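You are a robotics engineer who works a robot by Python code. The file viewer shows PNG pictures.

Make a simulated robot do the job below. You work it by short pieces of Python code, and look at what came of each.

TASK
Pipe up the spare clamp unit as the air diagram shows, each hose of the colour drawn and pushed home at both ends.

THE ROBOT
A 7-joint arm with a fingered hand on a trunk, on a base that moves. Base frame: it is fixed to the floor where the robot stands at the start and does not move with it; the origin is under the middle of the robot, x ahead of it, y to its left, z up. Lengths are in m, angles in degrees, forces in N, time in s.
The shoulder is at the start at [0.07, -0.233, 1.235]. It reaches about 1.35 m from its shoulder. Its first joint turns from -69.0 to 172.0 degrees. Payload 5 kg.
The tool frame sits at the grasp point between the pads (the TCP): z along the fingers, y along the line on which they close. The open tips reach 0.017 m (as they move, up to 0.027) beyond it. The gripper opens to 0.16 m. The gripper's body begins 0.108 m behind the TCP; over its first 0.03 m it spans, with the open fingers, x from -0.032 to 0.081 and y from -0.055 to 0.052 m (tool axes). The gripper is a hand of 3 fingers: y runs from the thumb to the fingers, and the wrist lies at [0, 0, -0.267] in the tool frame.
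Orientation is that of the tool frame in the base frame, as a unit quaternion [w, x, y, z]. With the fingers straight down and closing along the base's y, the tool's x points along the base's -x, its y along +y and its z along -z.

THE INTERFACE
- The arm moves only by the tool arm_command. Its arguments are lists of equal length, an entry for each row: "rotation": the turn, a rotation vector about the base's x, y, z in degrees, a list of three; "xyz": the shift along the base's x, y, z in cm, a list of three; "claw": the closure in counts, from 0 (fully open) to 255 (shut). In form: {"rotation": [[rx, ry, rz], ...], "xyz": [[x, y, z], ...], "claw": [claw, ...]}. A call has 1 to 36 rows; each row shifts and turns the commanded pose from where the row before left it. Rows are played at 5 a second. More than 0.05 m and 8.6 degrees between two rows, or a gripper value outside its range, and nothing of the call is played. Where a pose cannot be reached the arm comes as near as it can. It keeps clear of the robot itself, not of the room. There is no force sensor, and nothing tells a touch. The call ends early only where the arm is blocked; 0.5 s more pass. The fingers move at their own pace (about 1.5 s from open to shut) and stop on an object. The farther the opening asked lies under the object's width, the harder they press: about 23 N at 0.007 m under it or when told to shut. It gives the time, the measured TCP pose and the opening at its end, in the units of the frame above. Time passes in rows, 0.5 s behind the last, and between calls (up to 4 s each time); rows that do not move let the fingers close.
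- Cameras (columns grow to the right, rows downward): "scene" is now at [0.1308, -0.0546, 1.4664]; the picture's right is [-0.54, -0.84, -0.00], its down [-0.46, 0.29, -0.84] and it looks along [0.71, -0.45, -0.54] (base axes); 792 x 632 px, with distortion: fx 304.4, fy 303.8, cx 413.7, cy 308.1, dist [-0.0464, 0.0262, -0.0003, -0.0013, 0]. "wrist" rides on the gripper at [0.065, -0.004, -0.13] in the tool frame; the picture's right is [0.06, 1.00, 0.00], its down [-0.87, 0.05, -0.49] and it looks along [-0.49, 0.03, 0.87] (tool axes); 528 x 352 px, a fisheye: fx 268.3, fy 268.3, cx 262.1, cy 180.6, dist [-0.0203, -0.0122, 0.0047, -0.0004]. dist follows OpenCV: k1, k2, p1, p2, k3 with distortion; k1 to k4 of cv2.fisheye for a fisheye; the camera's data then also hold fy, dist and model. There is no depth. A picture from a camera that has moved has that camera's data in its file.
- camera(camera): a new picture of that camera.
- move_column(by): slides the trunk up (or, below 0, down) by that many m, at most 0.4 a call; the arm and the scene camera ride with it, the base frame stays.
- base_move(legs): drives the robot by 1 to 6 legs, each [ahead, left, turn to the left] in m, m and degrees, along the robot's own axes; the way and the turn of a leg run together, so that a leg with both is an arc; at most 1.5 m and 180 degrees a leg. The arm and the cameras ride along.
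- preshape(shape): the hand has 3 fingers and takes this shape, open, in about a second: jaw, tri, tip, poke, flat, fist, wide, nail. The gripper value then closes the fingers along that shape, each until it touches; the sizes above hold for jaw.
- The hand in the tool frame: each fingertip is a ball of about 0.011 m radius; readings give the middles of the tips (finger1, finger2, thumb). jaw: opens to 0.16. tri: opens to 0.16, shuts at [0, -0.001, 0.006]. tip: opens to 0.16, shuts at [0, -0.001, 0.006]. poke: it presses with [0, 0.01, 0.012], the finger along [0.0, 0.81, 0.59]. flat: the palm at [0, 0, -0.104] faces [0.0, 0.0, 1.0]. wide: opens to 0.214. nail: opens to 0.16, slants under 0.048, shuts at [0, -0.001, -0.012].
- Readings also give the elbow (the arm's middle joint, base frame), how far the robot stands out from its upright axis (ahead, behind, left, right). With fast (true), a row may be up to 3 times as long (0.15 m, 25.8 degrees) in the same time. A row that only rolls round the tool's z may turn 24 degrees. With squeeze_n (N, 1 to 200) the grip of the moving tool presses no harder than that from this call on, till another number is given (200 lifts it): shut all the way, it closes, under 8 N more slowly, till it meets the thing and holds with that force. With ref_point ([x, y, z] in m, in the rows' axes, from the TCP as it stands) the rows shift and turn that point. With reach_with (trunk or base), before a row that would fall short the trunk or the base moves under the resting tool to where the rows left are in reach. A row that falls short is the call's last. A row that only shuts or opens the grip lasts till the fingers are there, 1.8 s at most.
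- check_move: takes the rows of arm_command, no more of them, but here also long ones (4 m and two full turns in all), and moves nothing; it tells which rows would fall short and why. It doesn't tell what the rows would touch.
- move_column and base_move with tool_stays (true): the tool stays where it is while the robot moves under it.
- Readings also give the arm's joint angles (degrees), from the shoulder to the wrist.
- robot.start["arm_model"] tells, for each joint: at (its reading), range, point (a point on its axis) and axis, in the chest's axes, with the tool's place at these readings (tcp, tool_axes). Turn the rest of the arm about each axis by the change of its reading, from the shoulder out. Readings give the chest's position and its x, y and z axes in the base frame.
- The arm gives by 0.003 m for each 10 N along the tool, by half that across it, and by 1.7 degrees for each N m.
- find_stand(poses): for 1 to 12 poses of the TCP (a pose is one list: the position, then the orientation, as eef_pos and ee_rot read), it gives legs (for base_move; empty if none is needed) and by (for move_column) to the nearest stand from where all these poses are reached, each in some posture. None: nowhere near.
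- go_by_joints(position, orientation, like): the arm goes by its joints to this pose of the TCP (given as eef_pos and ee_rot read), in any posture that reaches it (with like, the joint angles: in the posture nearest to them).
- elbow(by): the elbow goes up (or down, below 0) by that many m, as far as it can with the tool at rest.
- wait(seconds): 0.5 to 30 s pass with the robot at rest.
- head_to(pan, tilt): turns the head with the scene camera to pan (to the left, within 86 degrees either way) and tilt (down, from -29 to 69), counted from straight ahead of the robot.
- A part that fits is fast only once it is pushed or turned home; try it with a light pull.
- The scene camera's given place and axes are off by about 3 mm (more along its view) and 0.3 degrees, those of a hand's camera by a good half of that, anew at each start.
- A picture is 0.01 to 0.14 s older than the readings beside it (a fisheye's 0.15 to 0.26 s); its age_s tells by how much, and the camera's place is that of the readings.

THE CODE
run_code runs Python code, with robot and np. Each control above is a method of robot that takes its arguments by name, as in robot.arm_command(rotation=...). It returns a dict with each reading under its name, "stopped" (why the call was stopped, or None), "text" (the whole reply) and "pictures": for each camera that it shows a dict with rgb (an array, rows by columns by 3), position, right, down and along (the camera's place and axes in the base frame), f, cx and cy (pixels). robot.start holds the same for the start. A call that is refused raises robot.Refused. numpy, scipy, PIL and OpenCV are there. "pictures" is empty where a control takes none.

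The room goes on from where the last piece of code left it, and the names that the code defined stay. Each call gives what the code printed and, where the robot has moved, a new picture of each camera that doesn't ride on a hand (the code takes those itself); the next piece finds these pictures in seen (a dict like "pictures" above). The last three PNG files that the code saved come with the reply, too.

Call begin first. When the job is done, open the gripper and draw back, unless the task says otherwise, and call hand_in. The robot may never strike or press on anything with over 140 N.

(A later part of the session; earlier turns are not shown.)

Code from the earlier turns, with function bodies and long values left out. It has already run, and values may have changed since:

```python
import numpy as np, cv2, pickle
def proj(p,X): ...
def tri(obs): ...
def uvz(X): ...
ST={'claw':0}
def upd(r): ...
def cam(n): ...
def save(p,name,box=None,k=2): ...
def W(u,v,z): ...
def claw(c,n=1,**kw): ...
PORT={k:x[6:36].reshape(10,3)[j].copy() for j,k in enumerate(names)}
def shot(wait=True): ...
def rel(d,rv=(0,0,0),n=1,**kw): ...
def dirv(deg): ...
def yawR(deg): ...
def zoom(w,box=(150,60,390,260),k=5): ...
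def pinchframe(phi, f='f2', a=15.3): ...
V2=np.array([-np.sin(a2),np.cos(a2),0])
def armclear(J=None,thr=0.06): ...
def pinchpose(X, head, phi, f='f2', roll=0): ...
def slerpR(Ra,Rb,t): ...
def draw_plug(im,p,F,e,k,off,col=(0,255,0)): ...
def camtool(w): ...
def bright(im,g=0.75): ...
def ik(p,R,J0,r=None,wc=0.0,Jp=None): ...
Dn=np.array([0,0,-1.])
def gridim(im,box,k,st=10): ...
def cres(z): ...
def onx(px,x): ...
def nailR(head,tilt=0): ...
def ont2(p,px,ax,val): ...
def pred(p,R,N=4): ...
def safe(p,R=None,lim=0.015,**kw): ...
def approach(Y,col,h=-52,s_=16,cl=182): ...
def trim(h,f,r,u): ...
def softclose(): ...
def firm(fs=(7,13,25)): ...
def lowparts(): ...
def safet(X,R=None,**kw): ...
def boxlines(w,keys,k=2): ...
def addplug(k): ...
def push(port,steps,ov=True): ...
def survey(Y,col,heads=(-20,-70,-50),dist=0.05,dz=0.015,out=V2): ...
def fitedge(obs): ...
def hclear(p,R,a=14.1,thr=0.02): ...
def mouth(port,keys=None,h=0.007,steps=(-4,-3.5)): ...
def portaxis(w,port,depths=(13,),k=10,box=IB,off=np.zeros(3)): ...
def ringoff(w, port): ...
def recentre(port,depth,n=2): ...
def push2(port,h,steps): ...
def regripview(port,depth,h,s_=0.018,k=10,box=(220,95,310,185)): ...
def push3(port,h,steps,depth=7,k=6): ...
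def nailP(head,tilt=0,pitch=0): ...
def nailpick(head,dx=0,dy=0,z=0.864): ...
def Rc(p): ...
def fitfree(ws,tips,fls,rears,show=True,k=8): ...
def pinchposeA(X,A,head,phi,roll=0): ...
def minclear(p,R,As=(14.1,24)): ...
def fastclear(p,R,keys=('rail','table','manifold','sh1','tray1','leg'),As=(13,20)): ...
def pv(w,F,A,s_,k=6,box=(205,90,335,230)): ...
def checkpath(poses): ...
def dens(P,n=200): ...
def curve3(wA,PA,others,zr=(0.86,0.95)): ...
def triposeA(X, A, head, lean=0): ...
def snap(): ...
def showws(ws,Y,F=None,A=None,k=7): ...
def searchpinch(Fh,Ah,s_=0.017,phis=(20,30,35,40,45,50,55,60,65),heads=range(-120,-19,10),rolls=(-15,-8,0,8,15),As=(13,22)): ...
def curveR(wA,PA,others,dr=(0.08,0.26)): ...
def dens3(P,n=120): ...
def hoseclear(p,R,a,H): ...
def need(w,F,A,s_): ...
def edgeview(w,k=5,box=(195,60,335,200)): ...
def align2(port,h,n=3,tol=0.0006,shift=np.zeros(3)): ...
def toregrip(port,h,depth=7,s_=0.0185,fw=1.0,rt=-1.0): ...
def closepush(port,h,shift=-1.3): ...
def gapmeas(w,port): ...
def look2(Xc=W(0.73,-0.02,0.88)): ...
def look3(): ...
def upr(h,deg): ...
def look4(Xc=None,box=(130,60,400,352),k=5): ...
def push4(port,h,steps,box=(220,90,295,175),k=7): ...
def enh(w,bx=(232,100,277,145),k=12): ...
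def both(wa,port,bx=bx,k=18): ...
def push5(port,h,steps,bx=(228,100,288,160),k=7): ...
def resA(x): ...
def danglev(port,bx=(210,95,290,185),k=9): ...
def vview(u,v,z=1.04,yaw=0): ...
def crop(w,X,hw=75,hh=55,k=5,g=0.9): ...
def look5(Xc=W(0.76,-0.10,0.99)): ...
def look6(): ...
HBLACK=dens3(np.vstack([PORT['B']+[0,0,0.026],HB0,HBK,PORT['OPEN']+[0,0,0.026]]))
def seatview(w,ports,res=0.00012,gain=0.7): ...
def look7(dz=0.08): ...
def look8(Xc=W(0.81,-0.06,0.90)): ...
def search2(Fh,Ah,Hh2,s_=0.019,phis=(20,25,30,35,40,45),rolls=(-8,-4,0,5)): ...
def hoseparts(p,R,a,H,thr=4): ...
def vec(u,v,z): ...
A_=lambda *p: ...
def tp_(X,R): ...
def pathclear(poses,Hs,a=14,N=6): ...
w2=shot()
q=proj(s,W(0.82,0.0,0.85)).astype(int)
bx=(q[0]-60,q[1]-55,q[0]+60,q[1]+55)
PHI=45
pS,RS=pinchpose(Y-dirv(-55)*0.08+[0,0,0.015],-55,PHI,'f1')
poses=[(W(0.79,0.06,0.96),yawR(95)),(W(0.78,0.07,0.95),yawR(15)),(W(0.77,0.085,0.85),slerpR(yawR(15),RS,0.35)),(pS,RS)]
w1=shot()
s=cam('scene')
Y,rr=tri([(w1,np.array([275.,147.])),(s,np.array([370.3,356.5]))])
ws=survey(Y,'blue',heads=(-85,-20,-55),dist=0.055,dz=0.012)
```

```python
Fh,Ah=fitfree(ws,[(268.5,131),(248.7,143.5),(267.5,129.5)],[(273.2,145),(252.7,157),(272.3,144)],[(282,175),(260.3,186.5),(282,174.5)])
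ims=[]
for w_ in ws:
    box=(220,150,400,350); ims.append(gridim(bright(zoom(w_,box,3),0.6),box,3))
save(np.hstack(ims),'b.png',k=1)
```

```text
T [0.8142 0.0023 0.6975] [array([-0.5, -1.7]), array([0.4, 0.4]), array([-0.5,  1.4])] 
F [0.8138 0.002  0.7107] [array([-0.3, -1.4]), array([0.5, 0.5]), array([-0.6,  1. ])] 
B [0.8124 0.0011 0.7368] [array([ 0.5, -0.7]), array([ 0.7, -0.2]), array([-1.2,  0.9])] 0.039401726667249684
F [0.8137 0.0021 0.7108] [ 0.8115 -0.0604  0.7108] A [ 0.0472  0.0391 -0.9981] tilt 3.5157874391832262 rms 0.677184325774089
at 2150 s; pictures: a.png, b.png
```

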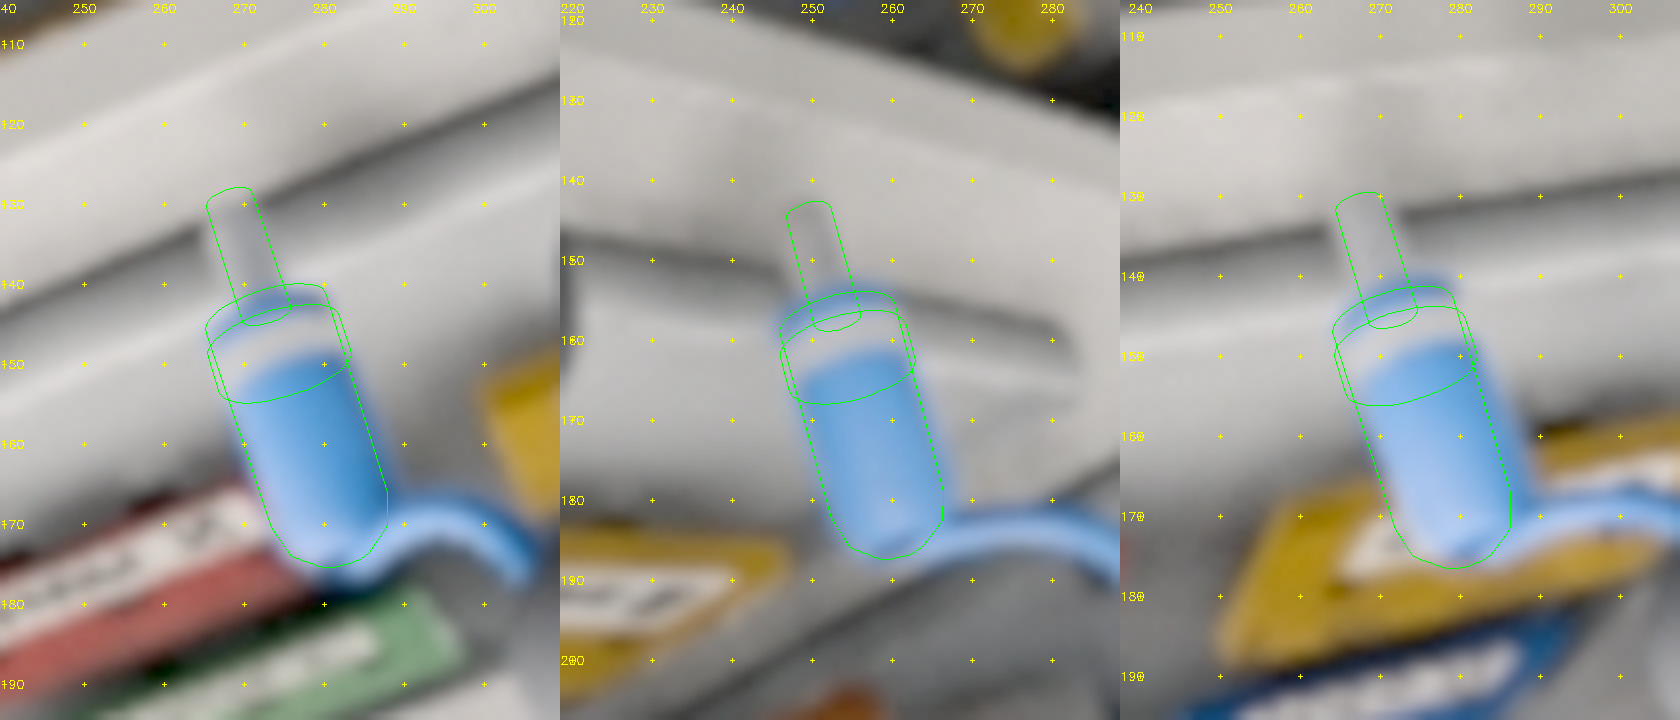

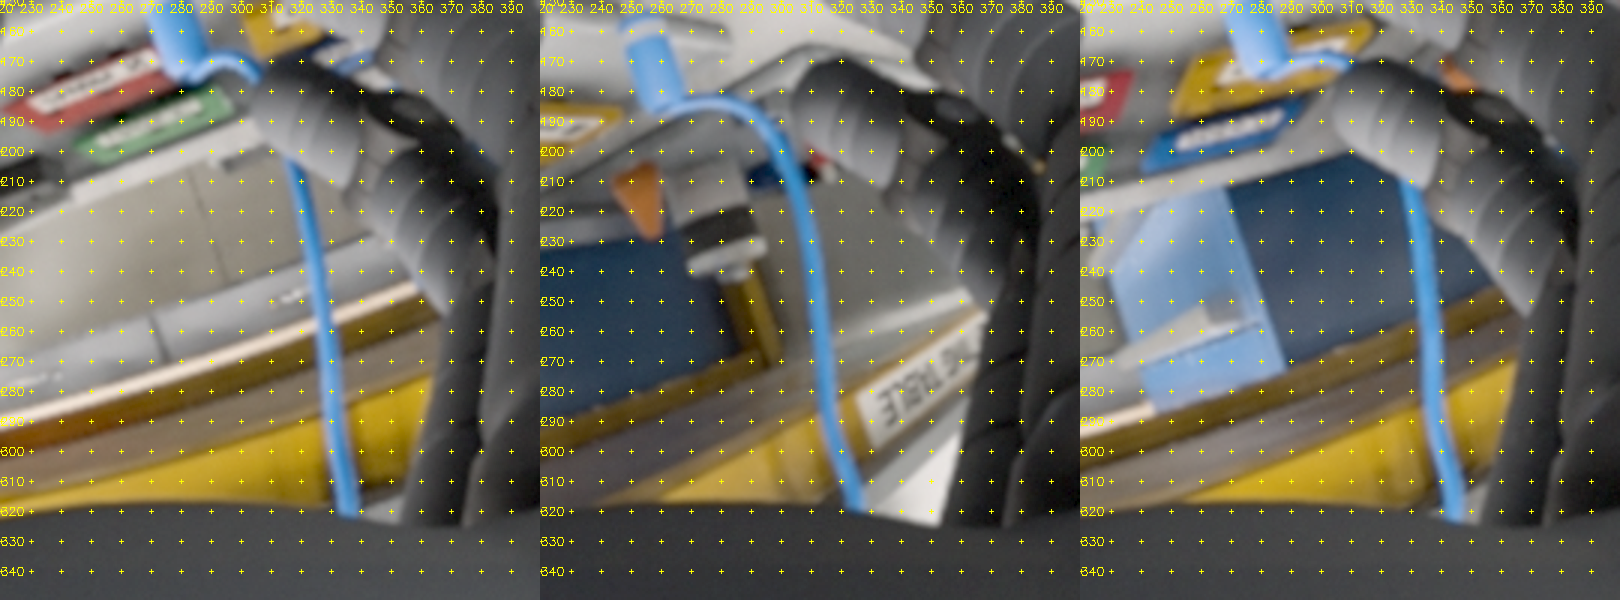

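```python
Q1=A_((261,186.5),(268,184.5),(277,183.5),(286,186),(294,192),(300,201),(305,213),(310,230),(313,250),(314.5,270),(316,288),(320,304),(325,318))
Q0=A_((283,176),(289,171),(295,169),(301,171),(305,176),(311,188),(316,203),(321,222),(325,243),(328,265),(330,287),(333,305),(337,320))
Q2=A_((283,174.5),(290,171),(298,169),(306,170),(314,175),(322,188),(327,200),(330,213),(333,232),(335,255),(337,280),(340,300),(345,321))
Hh=curveR(ws[1],Q1,[(ws[0],Q0),(ws[2],Q2)]); Hh2=dens3(Hh)
print([j['range'] for j in robot.start['arm_model']['joints']] if 'joints' in robot.start['arm_model'] else robot.start['arm_model'])
def triposeU(X,A,head):
    p_,R_=triposeA(X,A,head); R2_=R_@np.diag([-1.,-1,1]); return X-R2_@np.array([0,-0.001,0.0055]),R2_
for hd in (-45,-60,-75,-90):
    p_,R_=triposeU(Fh-Ah*0.006,Ah,hd); p1_,R1_=triposeA(Fh-Ah*0.006,Ah,hd)
    print(hd,'U',round(fastclear(p_,R_,As=(13,22,32)),1),[hoseclear(p_,R_,a,Hh2) for a in (32,22,16)],'| N',[hoseclear(p1_,R1_,a,Hh2) for a in (32,22,16)])
```

```text
[261.  186.5] [ 0.818  -0.0025  0.735 ] 0.3
[268.  184.5] [0.8179 0.0046 0.7364] 1.1
[277.  183.5] [0.8179 0.0126 0.7393] 0.9
[286. 186.] [0.8243 0.0162 0.7426] 1.3
[294. 192.] [0.8272 0.0196 0.7493] 1.3
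[300. 201.] [0.8274 0.0217 0.7581] 1.1
[305. 213.] [0.8273 0.0223 0.7685] 1.4
[310. 230.] [0.8256 0.0221 0.7826] 0.5
[313. 250.] [0.823  0.0201 0.798 ] 0.5
[314.5 270. ] [0.8199 0.0173 0.8128] 0.3
[316. 288.] [0.8171 0.015  0.8262] 0.8
[320. 304.] [0.8152 0.0149 0.8389] 0.3
[325. 318.] [0.8142 0.0156 0.8506] 2.5
{'at': [127.81, 44.73, -110.79, 118.57, -83.72, 25.96, 70.4], 'range': [[-66.0, 170.0], [-23.0, 147.0], [-147.0, 147.0], [2.0, 144.0], [-84.0, 84.0], [-115.0, 115.0], [-172.0, 172.0]], 'point': [[0.0652, -0.1401, 0.0014], [0.0652, -0.228, 0.0018], [0.1594, -0.3463, 0.076], [0.4072, -0.5972, 0.2538], [0.6, -0.2184, 0.2271], [0.6395, -0.2329, 0.1427], [0.6398, -0.2334, 0.0877]], 'axis': [[0.0, -1.0, 0.0042], [0.6161, -0.0033, -0.7877], [0.5596, -0.702, 0.4406], [-0.3791, 0.2559, 0.8892], [0.8439, -0.2986, 0.4457], [0.3359, 0.9419, -0.0049], [0.0068, -0.0076, -0.9999]], 'slides': [False, False, False, False, False, False, False], 'tcp': [0.6413, -0.235, -0.124], 'tool_axes': [[-1.0, 0.0003, -0.0068], [0.0004, 1.0, -0.0076], [0.0068, -0.0076, -0.9999]]}
-45 U 2.3 [(np.float64(15.3), 'ttip'), (np.float64(11.6), 'ttip'), (np.float64(6.9), 'f1tip')] | N [(np.float64(4.4), 'f2tip'), (np.float64(-1.3), 'f2tip'), (np.float64(-1.5), 'f2tip')]
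-60 U 4.3 [(np.float64(16.6), 'ttip'), (np.float64(12.2), 'ttip'), (np.float64(8.3), 'f1tip')] | N [(np.float64(6.8), 'f2tip'), (np.float64(1.1), 'f2tip'), (np.float64(-1.4), 'f2tip')]
-75 U 7.2 [(np.float64(19.2), 'ttip'), (np.float64(12.5), 'ttip'), (np.float64(9.1), 'ttip')] | N [(np.float64(10.8), 'f2tip'), (np.float64(4.8), 'f2tip'), (np.float64(-0.7), 'f2tip')]
-90 U 10.6 [(np.float64(19.7), 'ttip'), (np.float64(12.2), 'ttip'), (np.float64(8.8), 'ttip')] | N [(np.float64(15.0), 'f2tip'), (np.float64(5.2), 'f2tip'), (np.float64(-0.5), 'f2tip')]
at 2150 s; pictures: none, as the robot has not moved
```

```python
Ed=W(0.81,0.007,0.864)
for hd in (-85,-95,-105):
  for s_ in (0.006,0.004):
    p1_,R1_=triposeA(Fh-Ah*s_,Ah,hd)
    print(hd,s_,round(fastclear(p1_,R1_,As=(13,22,32)),1),[hoseclear(p1_,R1_,a,Hh2) for a in (32,22,16)])
  pre=p1_-R1_[:,2]*0.05
  poses=[(pre,R1_),(p1_,R1_)]
  for th,tl in ((15,0),(35,10),(55,25)):
    Jn=Ed+0.14*(dirv(75)*np.sin(np.radians(th))+Dn*np.cos(np.radians(th))); A2=Dn*np.cos(np.radians(tl))-dirv(60)*np.sin(np.radians(tl))
    poses.append(triposeA(Jn+A2*0.021,A2,hd))
  print(checkpath(poses)); J=np.array(ST['r']['joint angles'])
  for p_,R_ in poses: J,er=ik(p_,R_,J); print('   ',uvz(p_).round(3),J.round(0),armclear(J,0.06))
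```

```text
-85 0.006 11.4 [(np.float64(13.8), 'f2tip'), (np.float64(5.2), 'f2tip'), (np.float64(-0.5), 'f2tip')]
-85 0.004 9.6 [(np.float64(14.6), 'f2tip'), (np.float64(5.8), 'f2tip'), (np.float64(0.3), 'f2tip')]
every row is in reach
    [0.81  0.057 0.717] [ 16.  37. -94. 107.  84. -14. -66.] {}
    [0.814 0.007 0.715] [ 19.  36. -93. 104.  81. -17. -63.] {}
    [0.82  0.048 0.708] [ 16.  35. -94. 104.  84. -13. -67.] {}
    [0.829 0.087 0.728] [  9.  34. -89. 103.  84.   0. -74.] {}
    [0.835 0.115 0.763] [  7.  34. -87. 101.  84.  15. -81.] {}
-95 0.006 10.4 [(np.float64(14.8), 'f2tip'), (np.float64(5.0), 'f2tip'), (np.float64(-0.6), 'f2tip')]
-95 0.004 8.5 [(np.float64(15.1), 'f2tip'), (np.float64(5.5), 'f2tip'), (np.float64(0.0), 'f2tip')]
every row is in reach
    [0.819 0.057 0.717] [  6.  29. -79. 106.  84. -12. -75.] {}
    [0.815 0.007 0.715] [  9.  29. -78. 103.  81. -15. -72.] {}
    [0.821 0.047 0.708] [  6.  28. -79. 102.  84. -10. -75.] {}
    [0.83  0.087 0.728] [  1.  27. -76. 101.  84.   4. -79.] {}
    [0.836 0.115 0.762] [ -1.  27. -75.  98.  84.  19. -82.] {}
-105 0.006 9.6 [(np.float64(14.3), 'f2tip'), (np.float64(4.4), 'f2tip'), (np.float64(-1.2), 'f2tip')]
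-105 0.004 7.7 [(np.float64(14.6), 'f2tip'), (np.float64(5.0), 'f2tip'), (np.float64(-0.5), 'f2tip')]
every row is in reach
    [0.829 0.055 0.718] [ -1.  20. -67. 103.  84.  -8. -82.] {}
    [0.816 0.007 0.715] [  2.  20. -65. 101.  81. -12. -80.] {}
    [0.822 0.047 0.708] [ -1.  20. -68. 100.  84.  -6. -80.] {}
    [0.831 0.086 0.728] [ -5.  18. -65.  98.  84.   8. -82.] {}
    [0.837 0.115 0.762] [ -8.  17. -63.  94.  84.  25. -82.] {}
at 2157 s; pictures: scene
```

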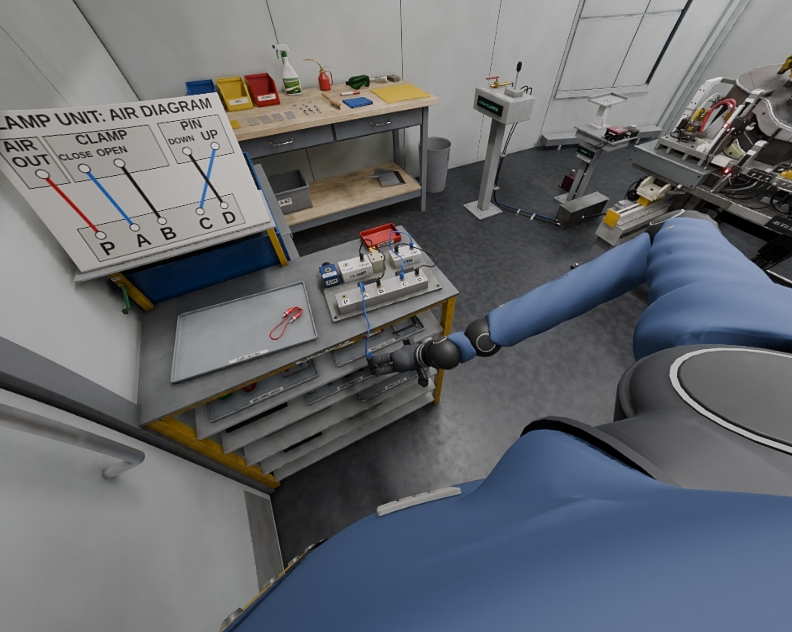

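```python
hd=-82
pT,RT=triposeA(Fh-Ah*0.005,Ah,hd)
print(pathclear([(pT-RT[:,2]*0.06,RT),(pT,RT)],[Hh2],a=32))
rel(V2*0.015,n=2)
safe(pT-RT[:,2]*0.06,RT,step=0.02,astep=5,claw=180)
safe(pT-RT[:,2]*0.022,RT,step=0.01); w1=shot()
box=(190,60,340,250); im=bright(zoom(w1,box,5),0.7); draw_plug(im,w1,Fh,Ah,5,box[:2]); save(gridim(im,box,5),'a.png',k=1)
```

```text
[(np.float64(10.6), 'f2nail'), (np.float64(9.4), 'f2tip')]
at [ 0.7727 -0.232   0.7173] err mm [-1.   1.  -0.6] deg 0.3 w 0.0463 J [12.2, 39.3, -90.1, 109.0, 78.8, -10.4, -65.1]
at [ 0.7656 -0.2697  0.7184] err mm [0.7 0.2 1.7] deg 0.4 w 0.0463 J [9.0, 37.9, -80.6, 107.9, 70.9, -10.6, -65.6]
at 2170 s; pictures: scene, a.png
```

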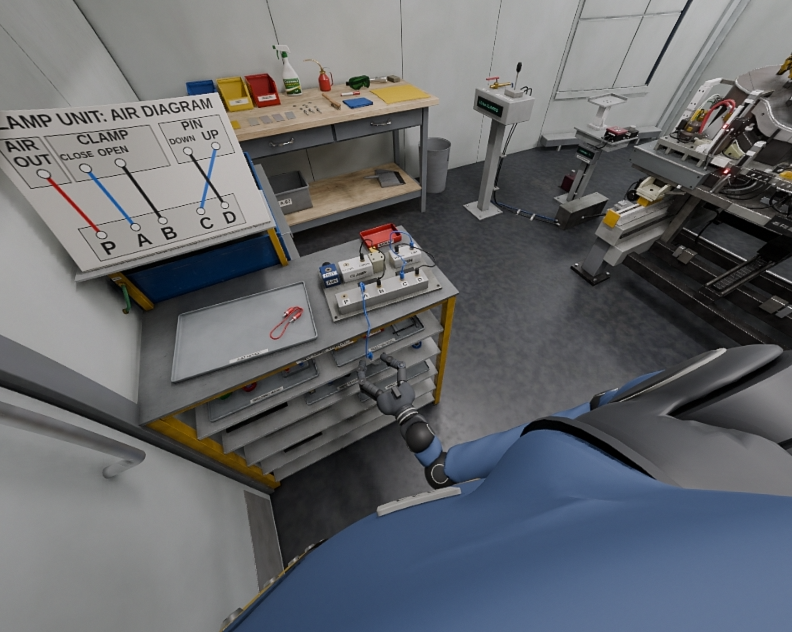

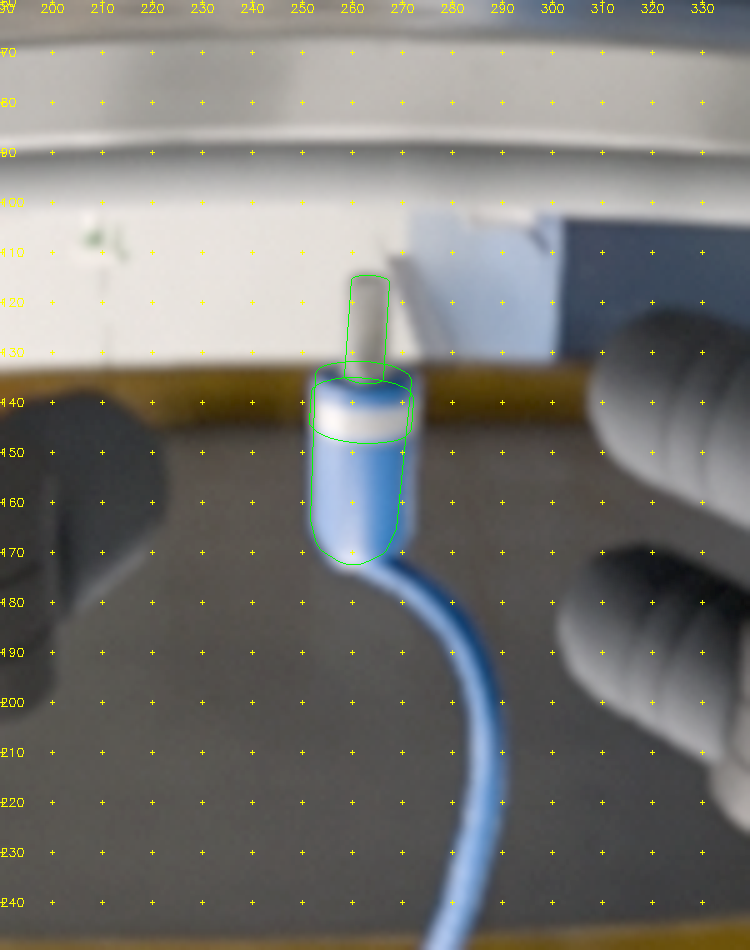

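```python
tp,tR=camtool(w1); d=pT-tp; rel(d,n=4); w1=shot(); tp,tR=camtool(w1); print(((Fh-tp)@tR*1000).round(1))
claw(215,squeeze_n=4); w2=shot()
claw(255,n=4,squeeze_n=4); w3=shot(); print(w3['tips'])
box=(200,90,340,260)
save(np.hstack([bright(zoom(w_,box,4),0.7) for w_ in (w1,w2,w3)]),'a.png',k=1)
```

```text
[ 4.8 -1.5  4.7]
claw 215 w 0.0253 [[0.0149, 0.024, 0.0062], [-0.0145, 0.0234, 0.0066], [0.0004, -0.0249, 0.0051]]
claw 255 w 0.0096 [[0.0157, 0.0149, 0.0057], [-0.0147, 0.0133, 0.0059], [-0.0006, -0.0171, 0.0041]]
[[ 0.0157  0.0149  0.0057]
 [-0.0151  0.0124  0.0067]
 [-0.0006 -0.0171  0.0041]]
at 2183 s; pictures: scene, a.png
```

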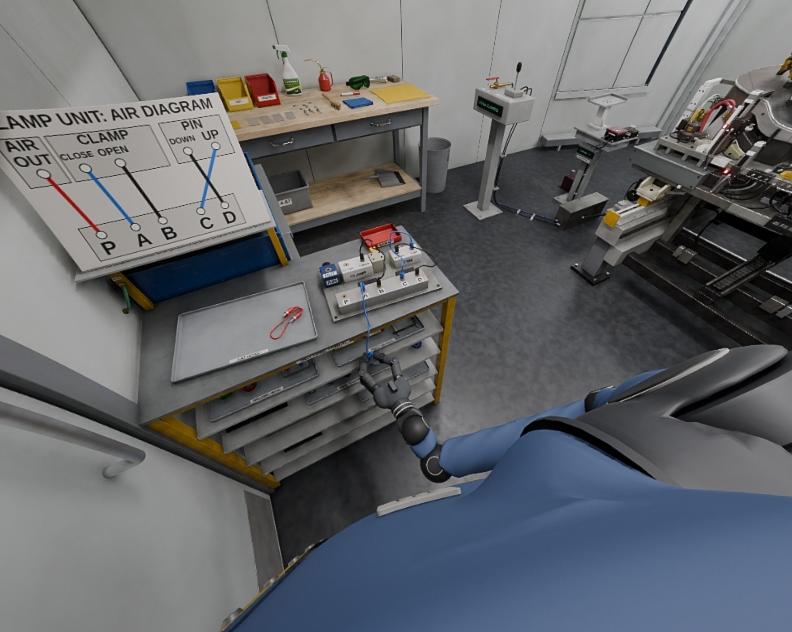

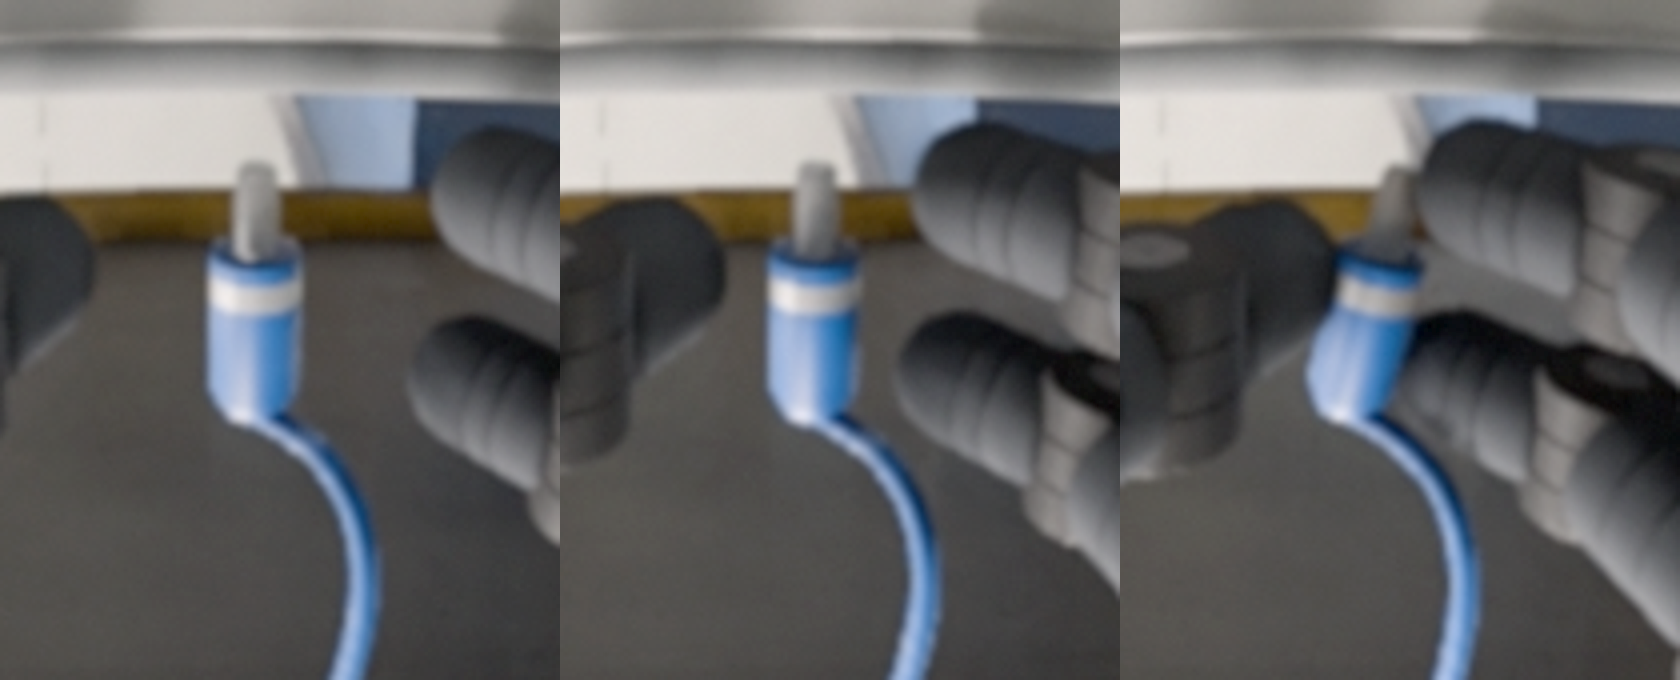

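```python
claw(255,n=2,squeeze_n=6)
ims=[]
for th,tl,rr in ((15,0,0.134),(35,10,0.138),(55,25,0.138)):
    Jn=Ed+rr*(dirv(75)*np.sin(np.radians(th))+Dn*np.cos(np.radians(th))); A2=Dn*np.cos(np.radians(tl))-dirv(60)*np.sin(np.radians(tl))
    safe(*triposeA(Jn+A2*0.021,A2,hd),step=0.008,astep=4); w_=shot(); ims.append(bright(zoom(w_,(150,60,400,340),2),0.7)); print(w_['tips'].ravel())
save(np.hstack(ims),'a.png',k=1)
s=cam('scene'); q=proj(s,W(0.82,0.03,0.83)).astype(int); bx=(q[0]-60,q[1]-55,q[0]+60,q[1]+55); save(bright(zoom(s,bx,7),0.8),'b.png',k=1)
```

```text
claw 255 w 0.0101 [[0.0154, 0.0141, 0.0065], [-0.015, 0.0126, 0.0072], [-0.0006, -0.0171, 0.0041]]
pred {'h_sh1': 0.013} [  8.  37. -81. 106.  72.  -7. -68.]
at [ 0.7786 -0.2569  0.7137] err mm [-0.5  0.5  0.1] deg 0.2 w 0.01 J [5.3, 36.5, -77.8, 106.8, 70.1, -6.1, -68.9]
[ 0.0154  0.0141  0.0065 -0.015   0.0126  0.0072 -0.0006 -0.0171  0.0041]
at [ 0.8027 -0.2226  0.7283] err mm [ 0.1  1.3 -1.1] deg 0.4 w 0.01 J [-1.7, 34.3, -72.4, 105.8, 68.8, 6.6, -77.3]
[ 0.0154  0.0141  0.0065 -0.015   0.0126  0.0072 -0.0006 -0.0171  0.0041]
at [ 0.8188 -0.2007  0.764 ] err mm [ 0.6 -0.6  0.2] deg 0.3 w 0.01 J [-3.4, 34.4, -71.5, 104.3, 68.8, 20.7, -85.0]
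[ 0.0154  0.0141  0.0065 -0.015   0.0126  0.0072 -0.0006 -0.0171  0.0041]
at 2190 s; pictures: scene, a.png, b.png
```

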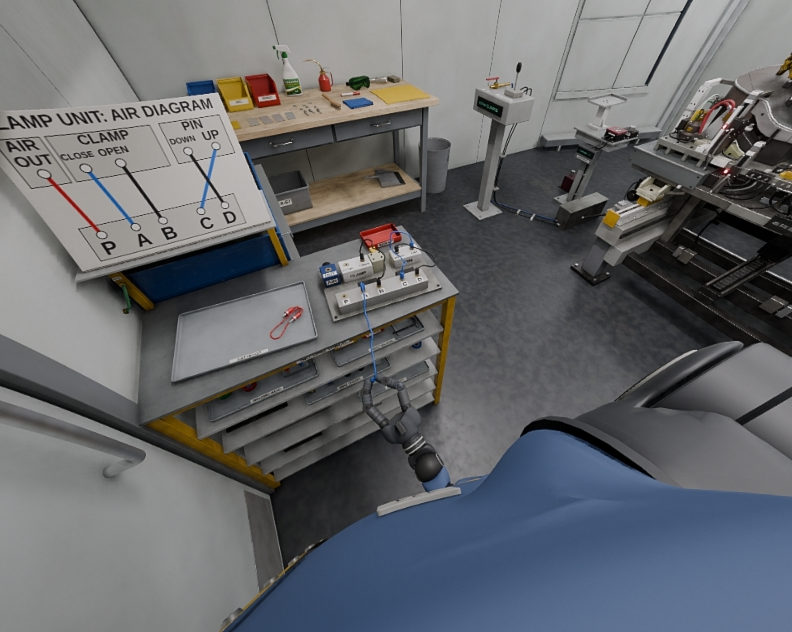

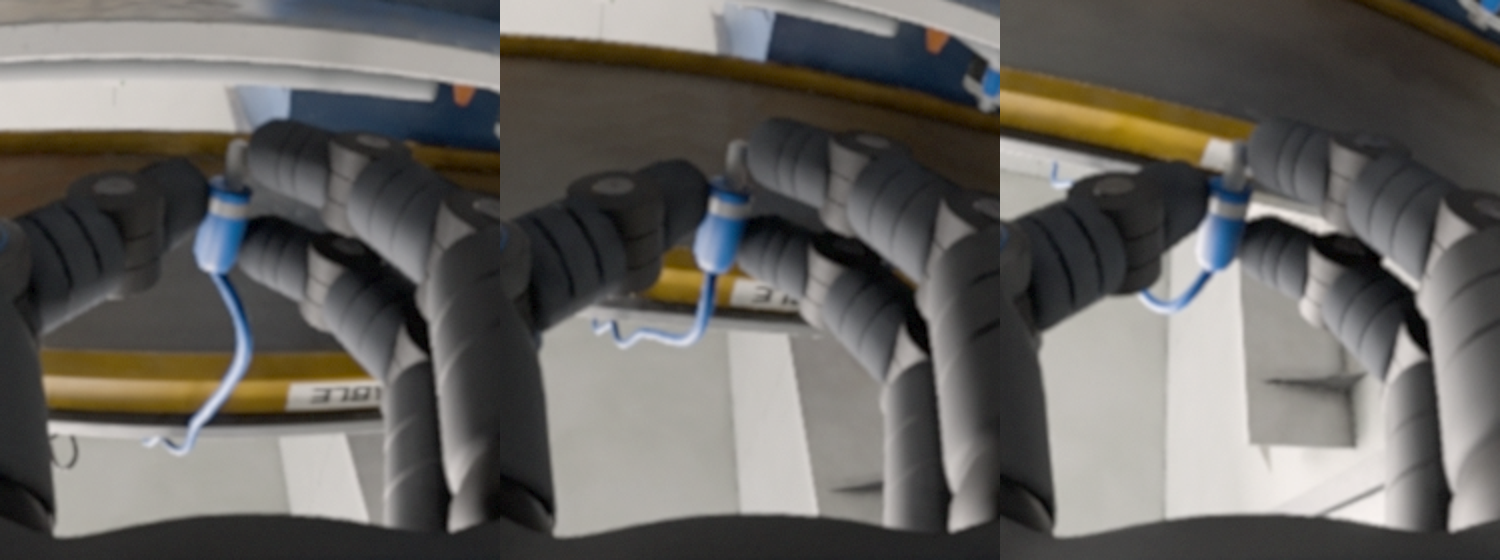

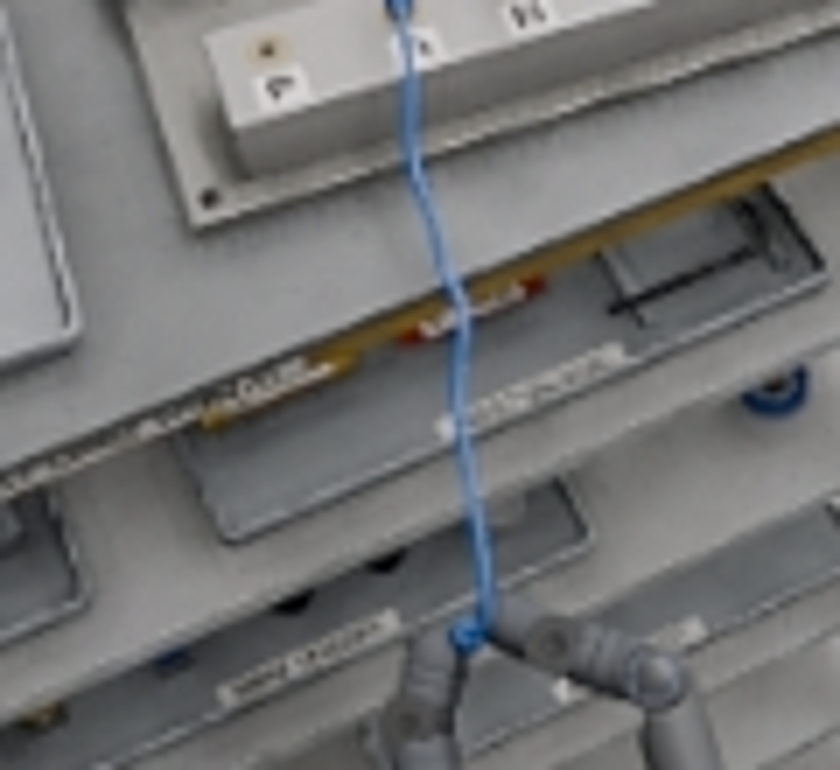

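```python
ims=[]
def arcpose(th,tl,rr):
    Jn=Ed+rr*(dirv(75)*np.sin(np.radians(th))+Dn*np.cos(np.radians(th))); A2=Dn*np.cos(np.radians(tl))-dirv(60)*np.sin(np.radians(tl))
    return triposeA(Jn+A2*0.021,A2,hd)
safe(*arcpose(55,32,0.146),step=0.004,astep=3); robot.wait(seconds=3); w_=shot(); ims.append(bright(zoom(w_,(150,60,400,340),2),0.7)); print(w_['tips'].ravel())
print(checkpath([arcpose(35,32,0.142),arcpose(16,28,0.138)]),pred(*arcpose(16,28,0.138)))
safe(*arcpose(35,32,0.142),step=0.008,astep=4); w_=shot(); ims.append(bright(zoom(w_,(150,60,400,340),2),0.7))
safe(*arcpose(16,28,0.138),step=0.008,astep=4); w_=shot(); ims.append(bright(zoom(w_,(150,60,400,340),2),0.7))
save(np.hstack(ims),'a.png',k=1)
```

```text
at [ 0.8202 -0.1961  0.7597] err mm [ 0.3  0.2 -0.2] deg 0.6 w 0.01 J [-2.5, 34.8, -72.1, 101.0, 69.2, 26.3, -86.4]
[ 0.0148  0.0138  0.0047 -0.015   0.0126  0.0072  0.0001 -0.0177  0.0052]
every row is in reach ({}, array([  1.,  32., -68.,  91.,  66.,  23., -76.]))
at [ 0.7975 -0.227   0.7292] err mm [ 0.3 -0.   1.8] deg 0.4 w 0.0096 J [-0.8, 33.2, -69.9, 94.6, 67.8, 27.1, -81.8]
at [ 0.773  -0.2609  0.71  ] err mm [ 0.4  0.1 -0.6] deg 0.4 w 0.0096 J [0.7, 32.1, -68.0, 92.0, 66.4, 23.1, -77.2]
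at 2199 s; pictures: scene, a.png
```

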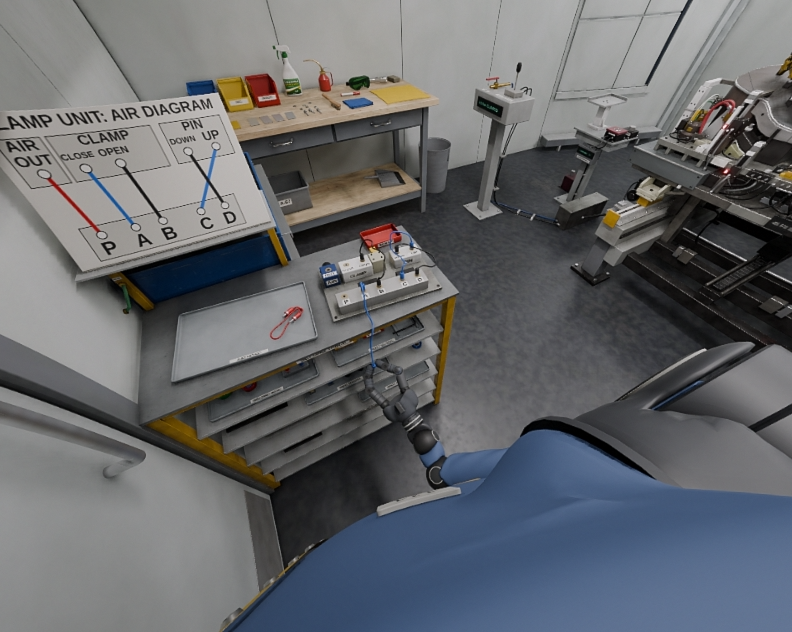

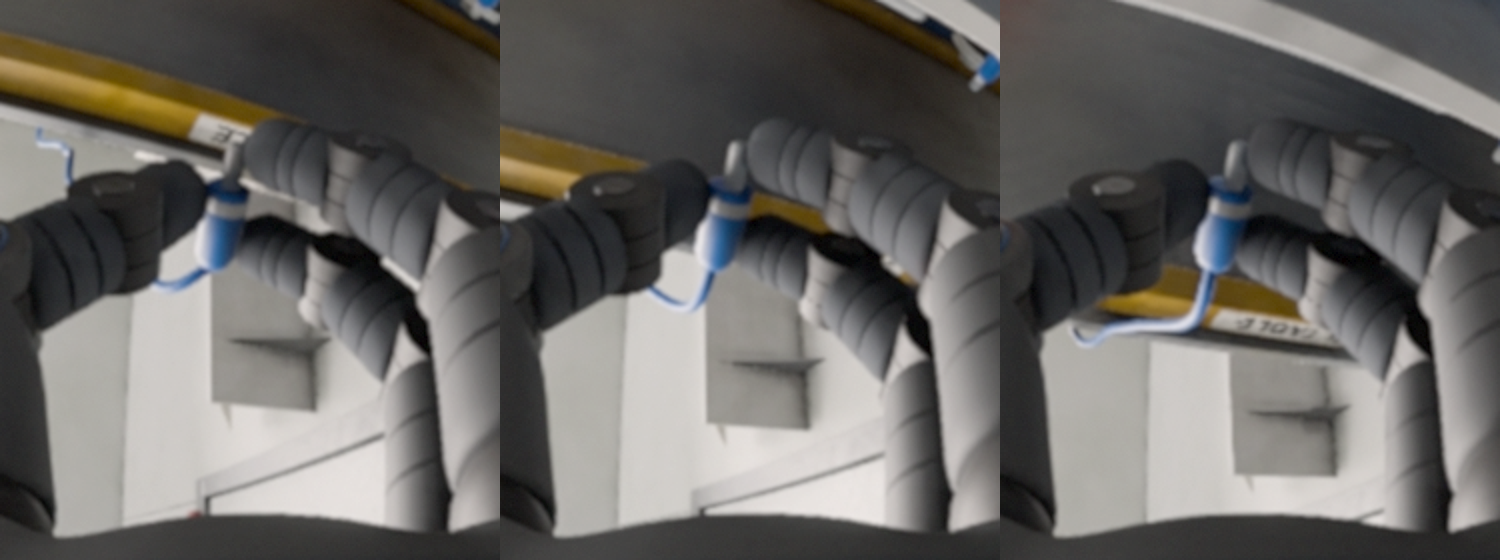

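```python
upd(robot.arm_command(rotation=[[0,0,0]]*8,xyz=[[0,0,0]]*8,claw=[240,234,228,220,210,200,188,175])); ST['claw']=175
robot.wait(seconds=1.0); w2=shot()
rel(V2*0.035,n=6); robot.wait(seconds=1.0); w3=shot()
save(np.hstack([bright(zoom(w_,(150,60,400,340),3),0.7) for w_ in (w2,w3)]),'a.png',k=1)
```

```text
at 2208 s; pictures: scene, a.png
```

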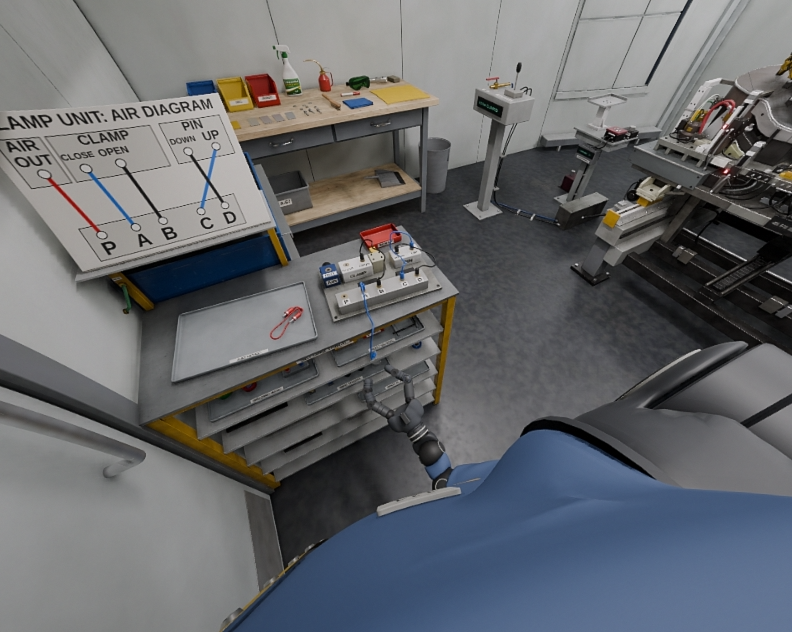

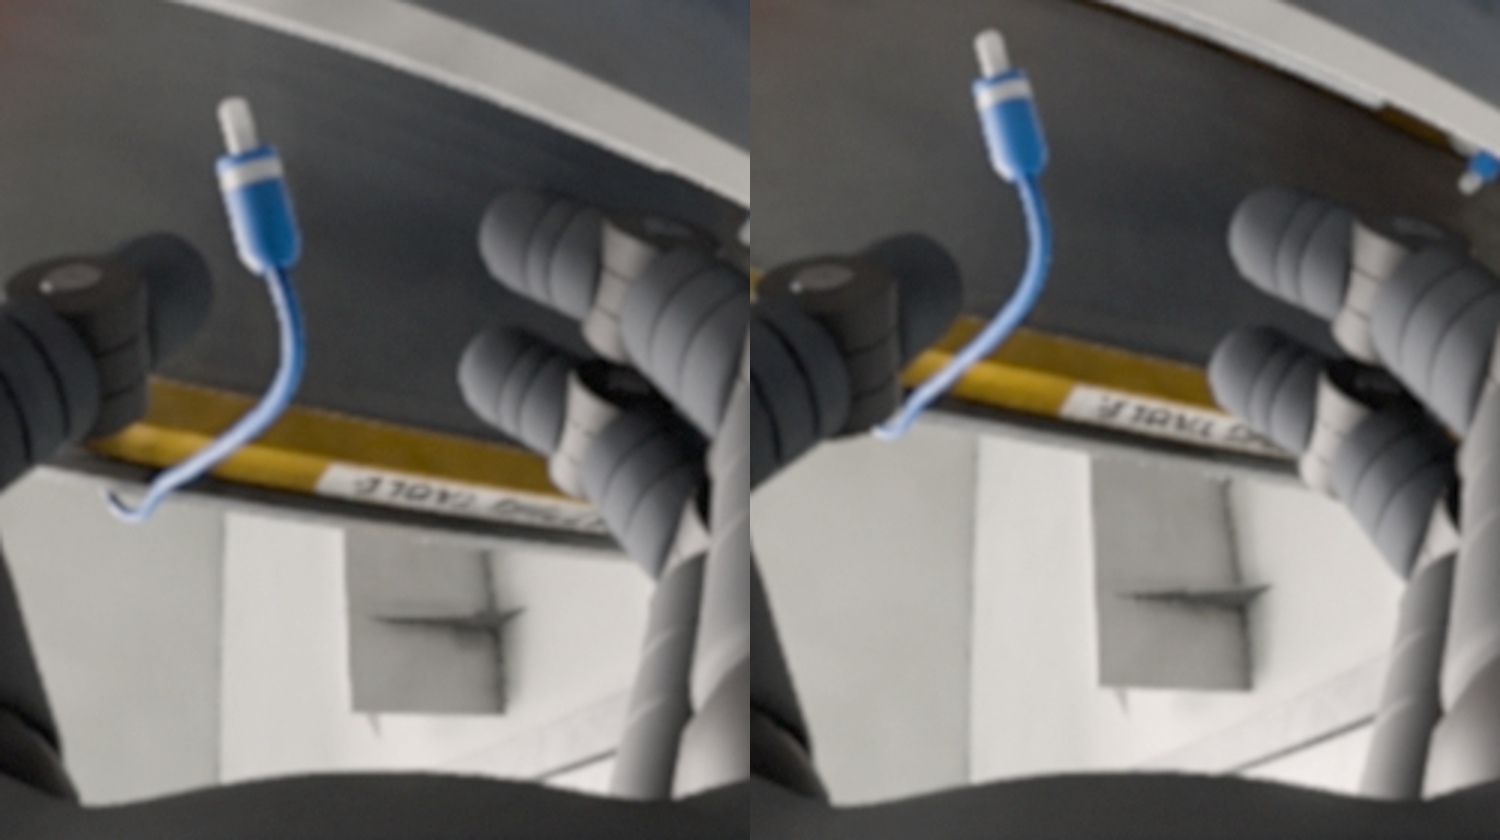

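```python
s=cam('scene')
Y,rr=tri([(w3,np.array([150+(1012-750)/3,60+130/3])),(w2,np.array([150+260/3,60+210/3])),(s,np.array([373.3,356.5]))]); print(uvz(Y),rr)
PHI=45; c,e,l,n=pinchframe(PHI,'f1')
safe(ST['p']+[0,0,0.03]+V2*0.005,slerpR(ST['R'],pinchpose(Y,-85,45,'f1')[1],0.5),step=0.015)
ws=survey(Y,'blue',heads=(-85,-20,-55),dist=0.06,dz=0.012)
showws(ws,Y)
```

```text
[0.8039 0.0062 0.7205] [array([ 0.3, -0.2]), array([0.7, 0.4]), array([ 0.2, -0.1])]
at [ 0.7829 -0.2225  0.7391] err mm [-0.5  0.7 -1.1] deg 0.2 w 0.0491 J [-6.9, 34.7, -63.5, 119.2, 63.0, -16.5, -77.0]
at [ 0.7647 -0.2309  0.7423] err mm [0.6 0.8 1.1] deg 0.3 w 0.0493 J [-0.6, 36.9, -53.7, 130.6, 47.5, -66.7, -50.8]
pred {'h_table': 0.019, 'h_rail': 0.019} [ 23.  61. -51. 115. -41.  -5. -15.]
at [ 0.7065 -0.2414  0.7399] err mm [-0.7  1.2 -1.3] deg 0.5 w 0.0494 J [23.0, 61.7, -51.4, 116.2, -40.7, -6.2, -14.5]
at [ 0.7351 -0.234   0.7423] err mm [ 1.5 -1.6  1.1] deg 0.3 w 0.0494 J [11.2, 58.8, -51.0, 128.1, -18.4, -40.4, -0.6]
at 2218 s; pictures: scene, a.png
```

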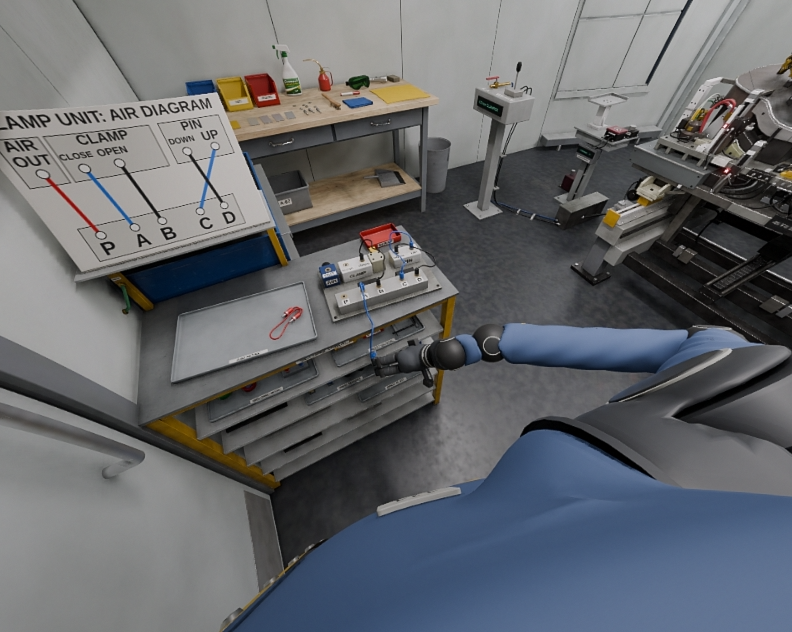

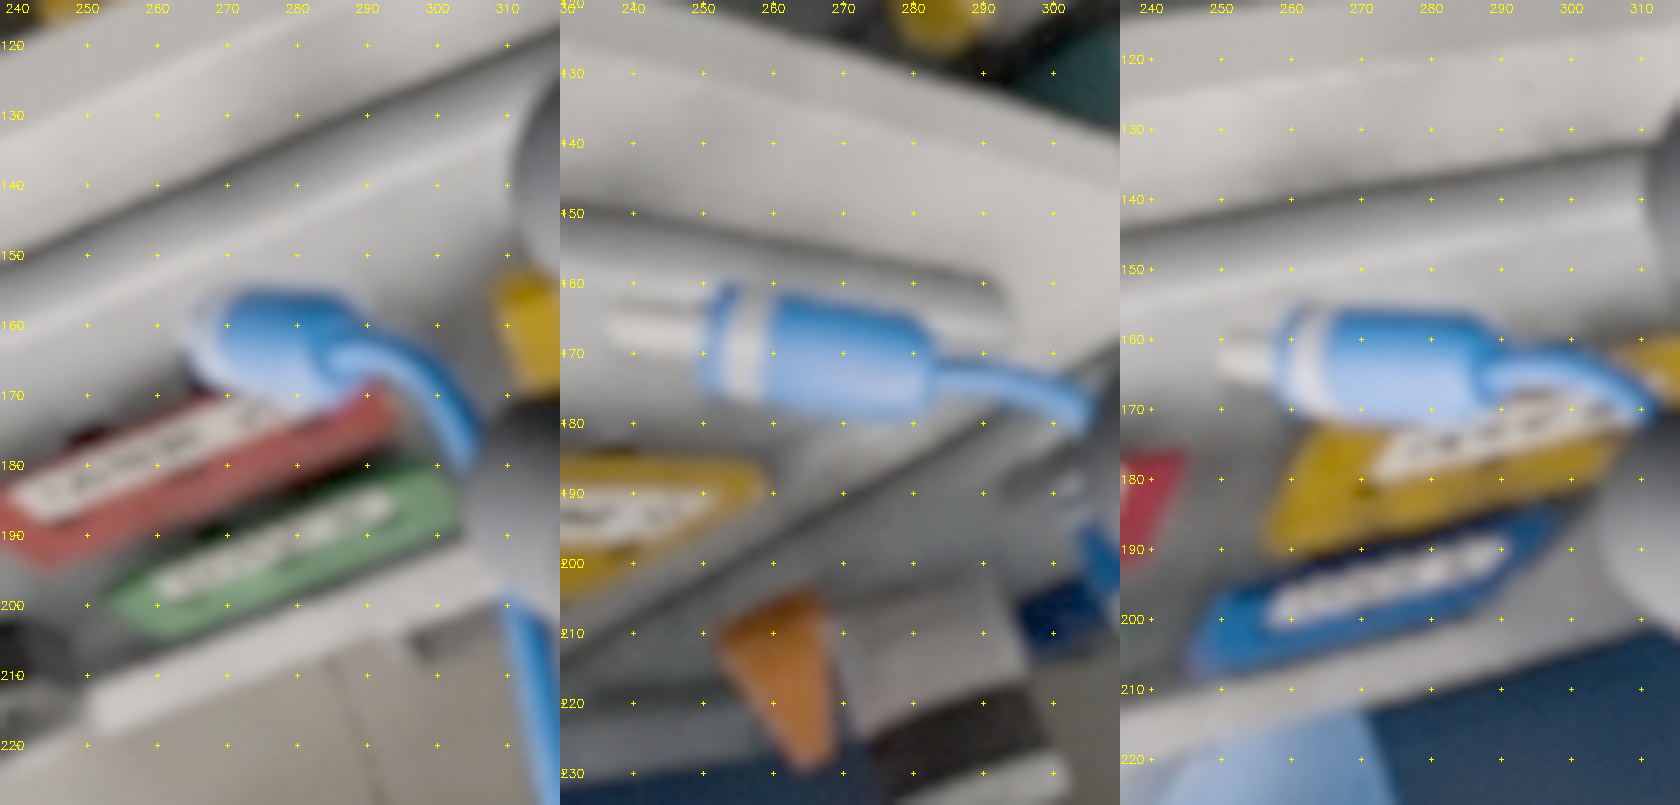

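```python
Fh,Ah=fitfree(ws,[(265,160.5),(236.5,165.8),(250.5,162.5)],[(271.5,162),(252,168),(262,162.8)],[(286,164.8),(282.5,173),(288.3,164.8)],k=8)
ims=[]
for w_ in ws:
    box=(220,150,400,350); ims.append(gridim(bright(zoom(w_,box,3),0.6),box,3))
save(np.hstack(ims),'b.png',k=1)
```

```text
T [ 0.7921 -0.018   0.7092] [array([0.6, 1.9]), array([-0.4, -0.6]), array([ 0.2, -1.6])] 
F [ 0.7974 -0.0077  0.7161] [array([0.3, 1.5]), array([-0.5, -0.4]), array([ 0.4, -1.3])] 
B [0.8081 0.0116 0.7295] [array([0.4, 1.3]), array([-0.2,  0.1]), array([-0.1, -1.5])] 0.03935732929590467
F [ 0.7974 -0.0078  0.7161] [ 0.7945 -0.069   0.7161] A [-0.4121 -0.7495 -0.5181] tilt 58.79470321475918 rms 0.7507023408254144
at 2218 s; pictures: a.png, b.png
```

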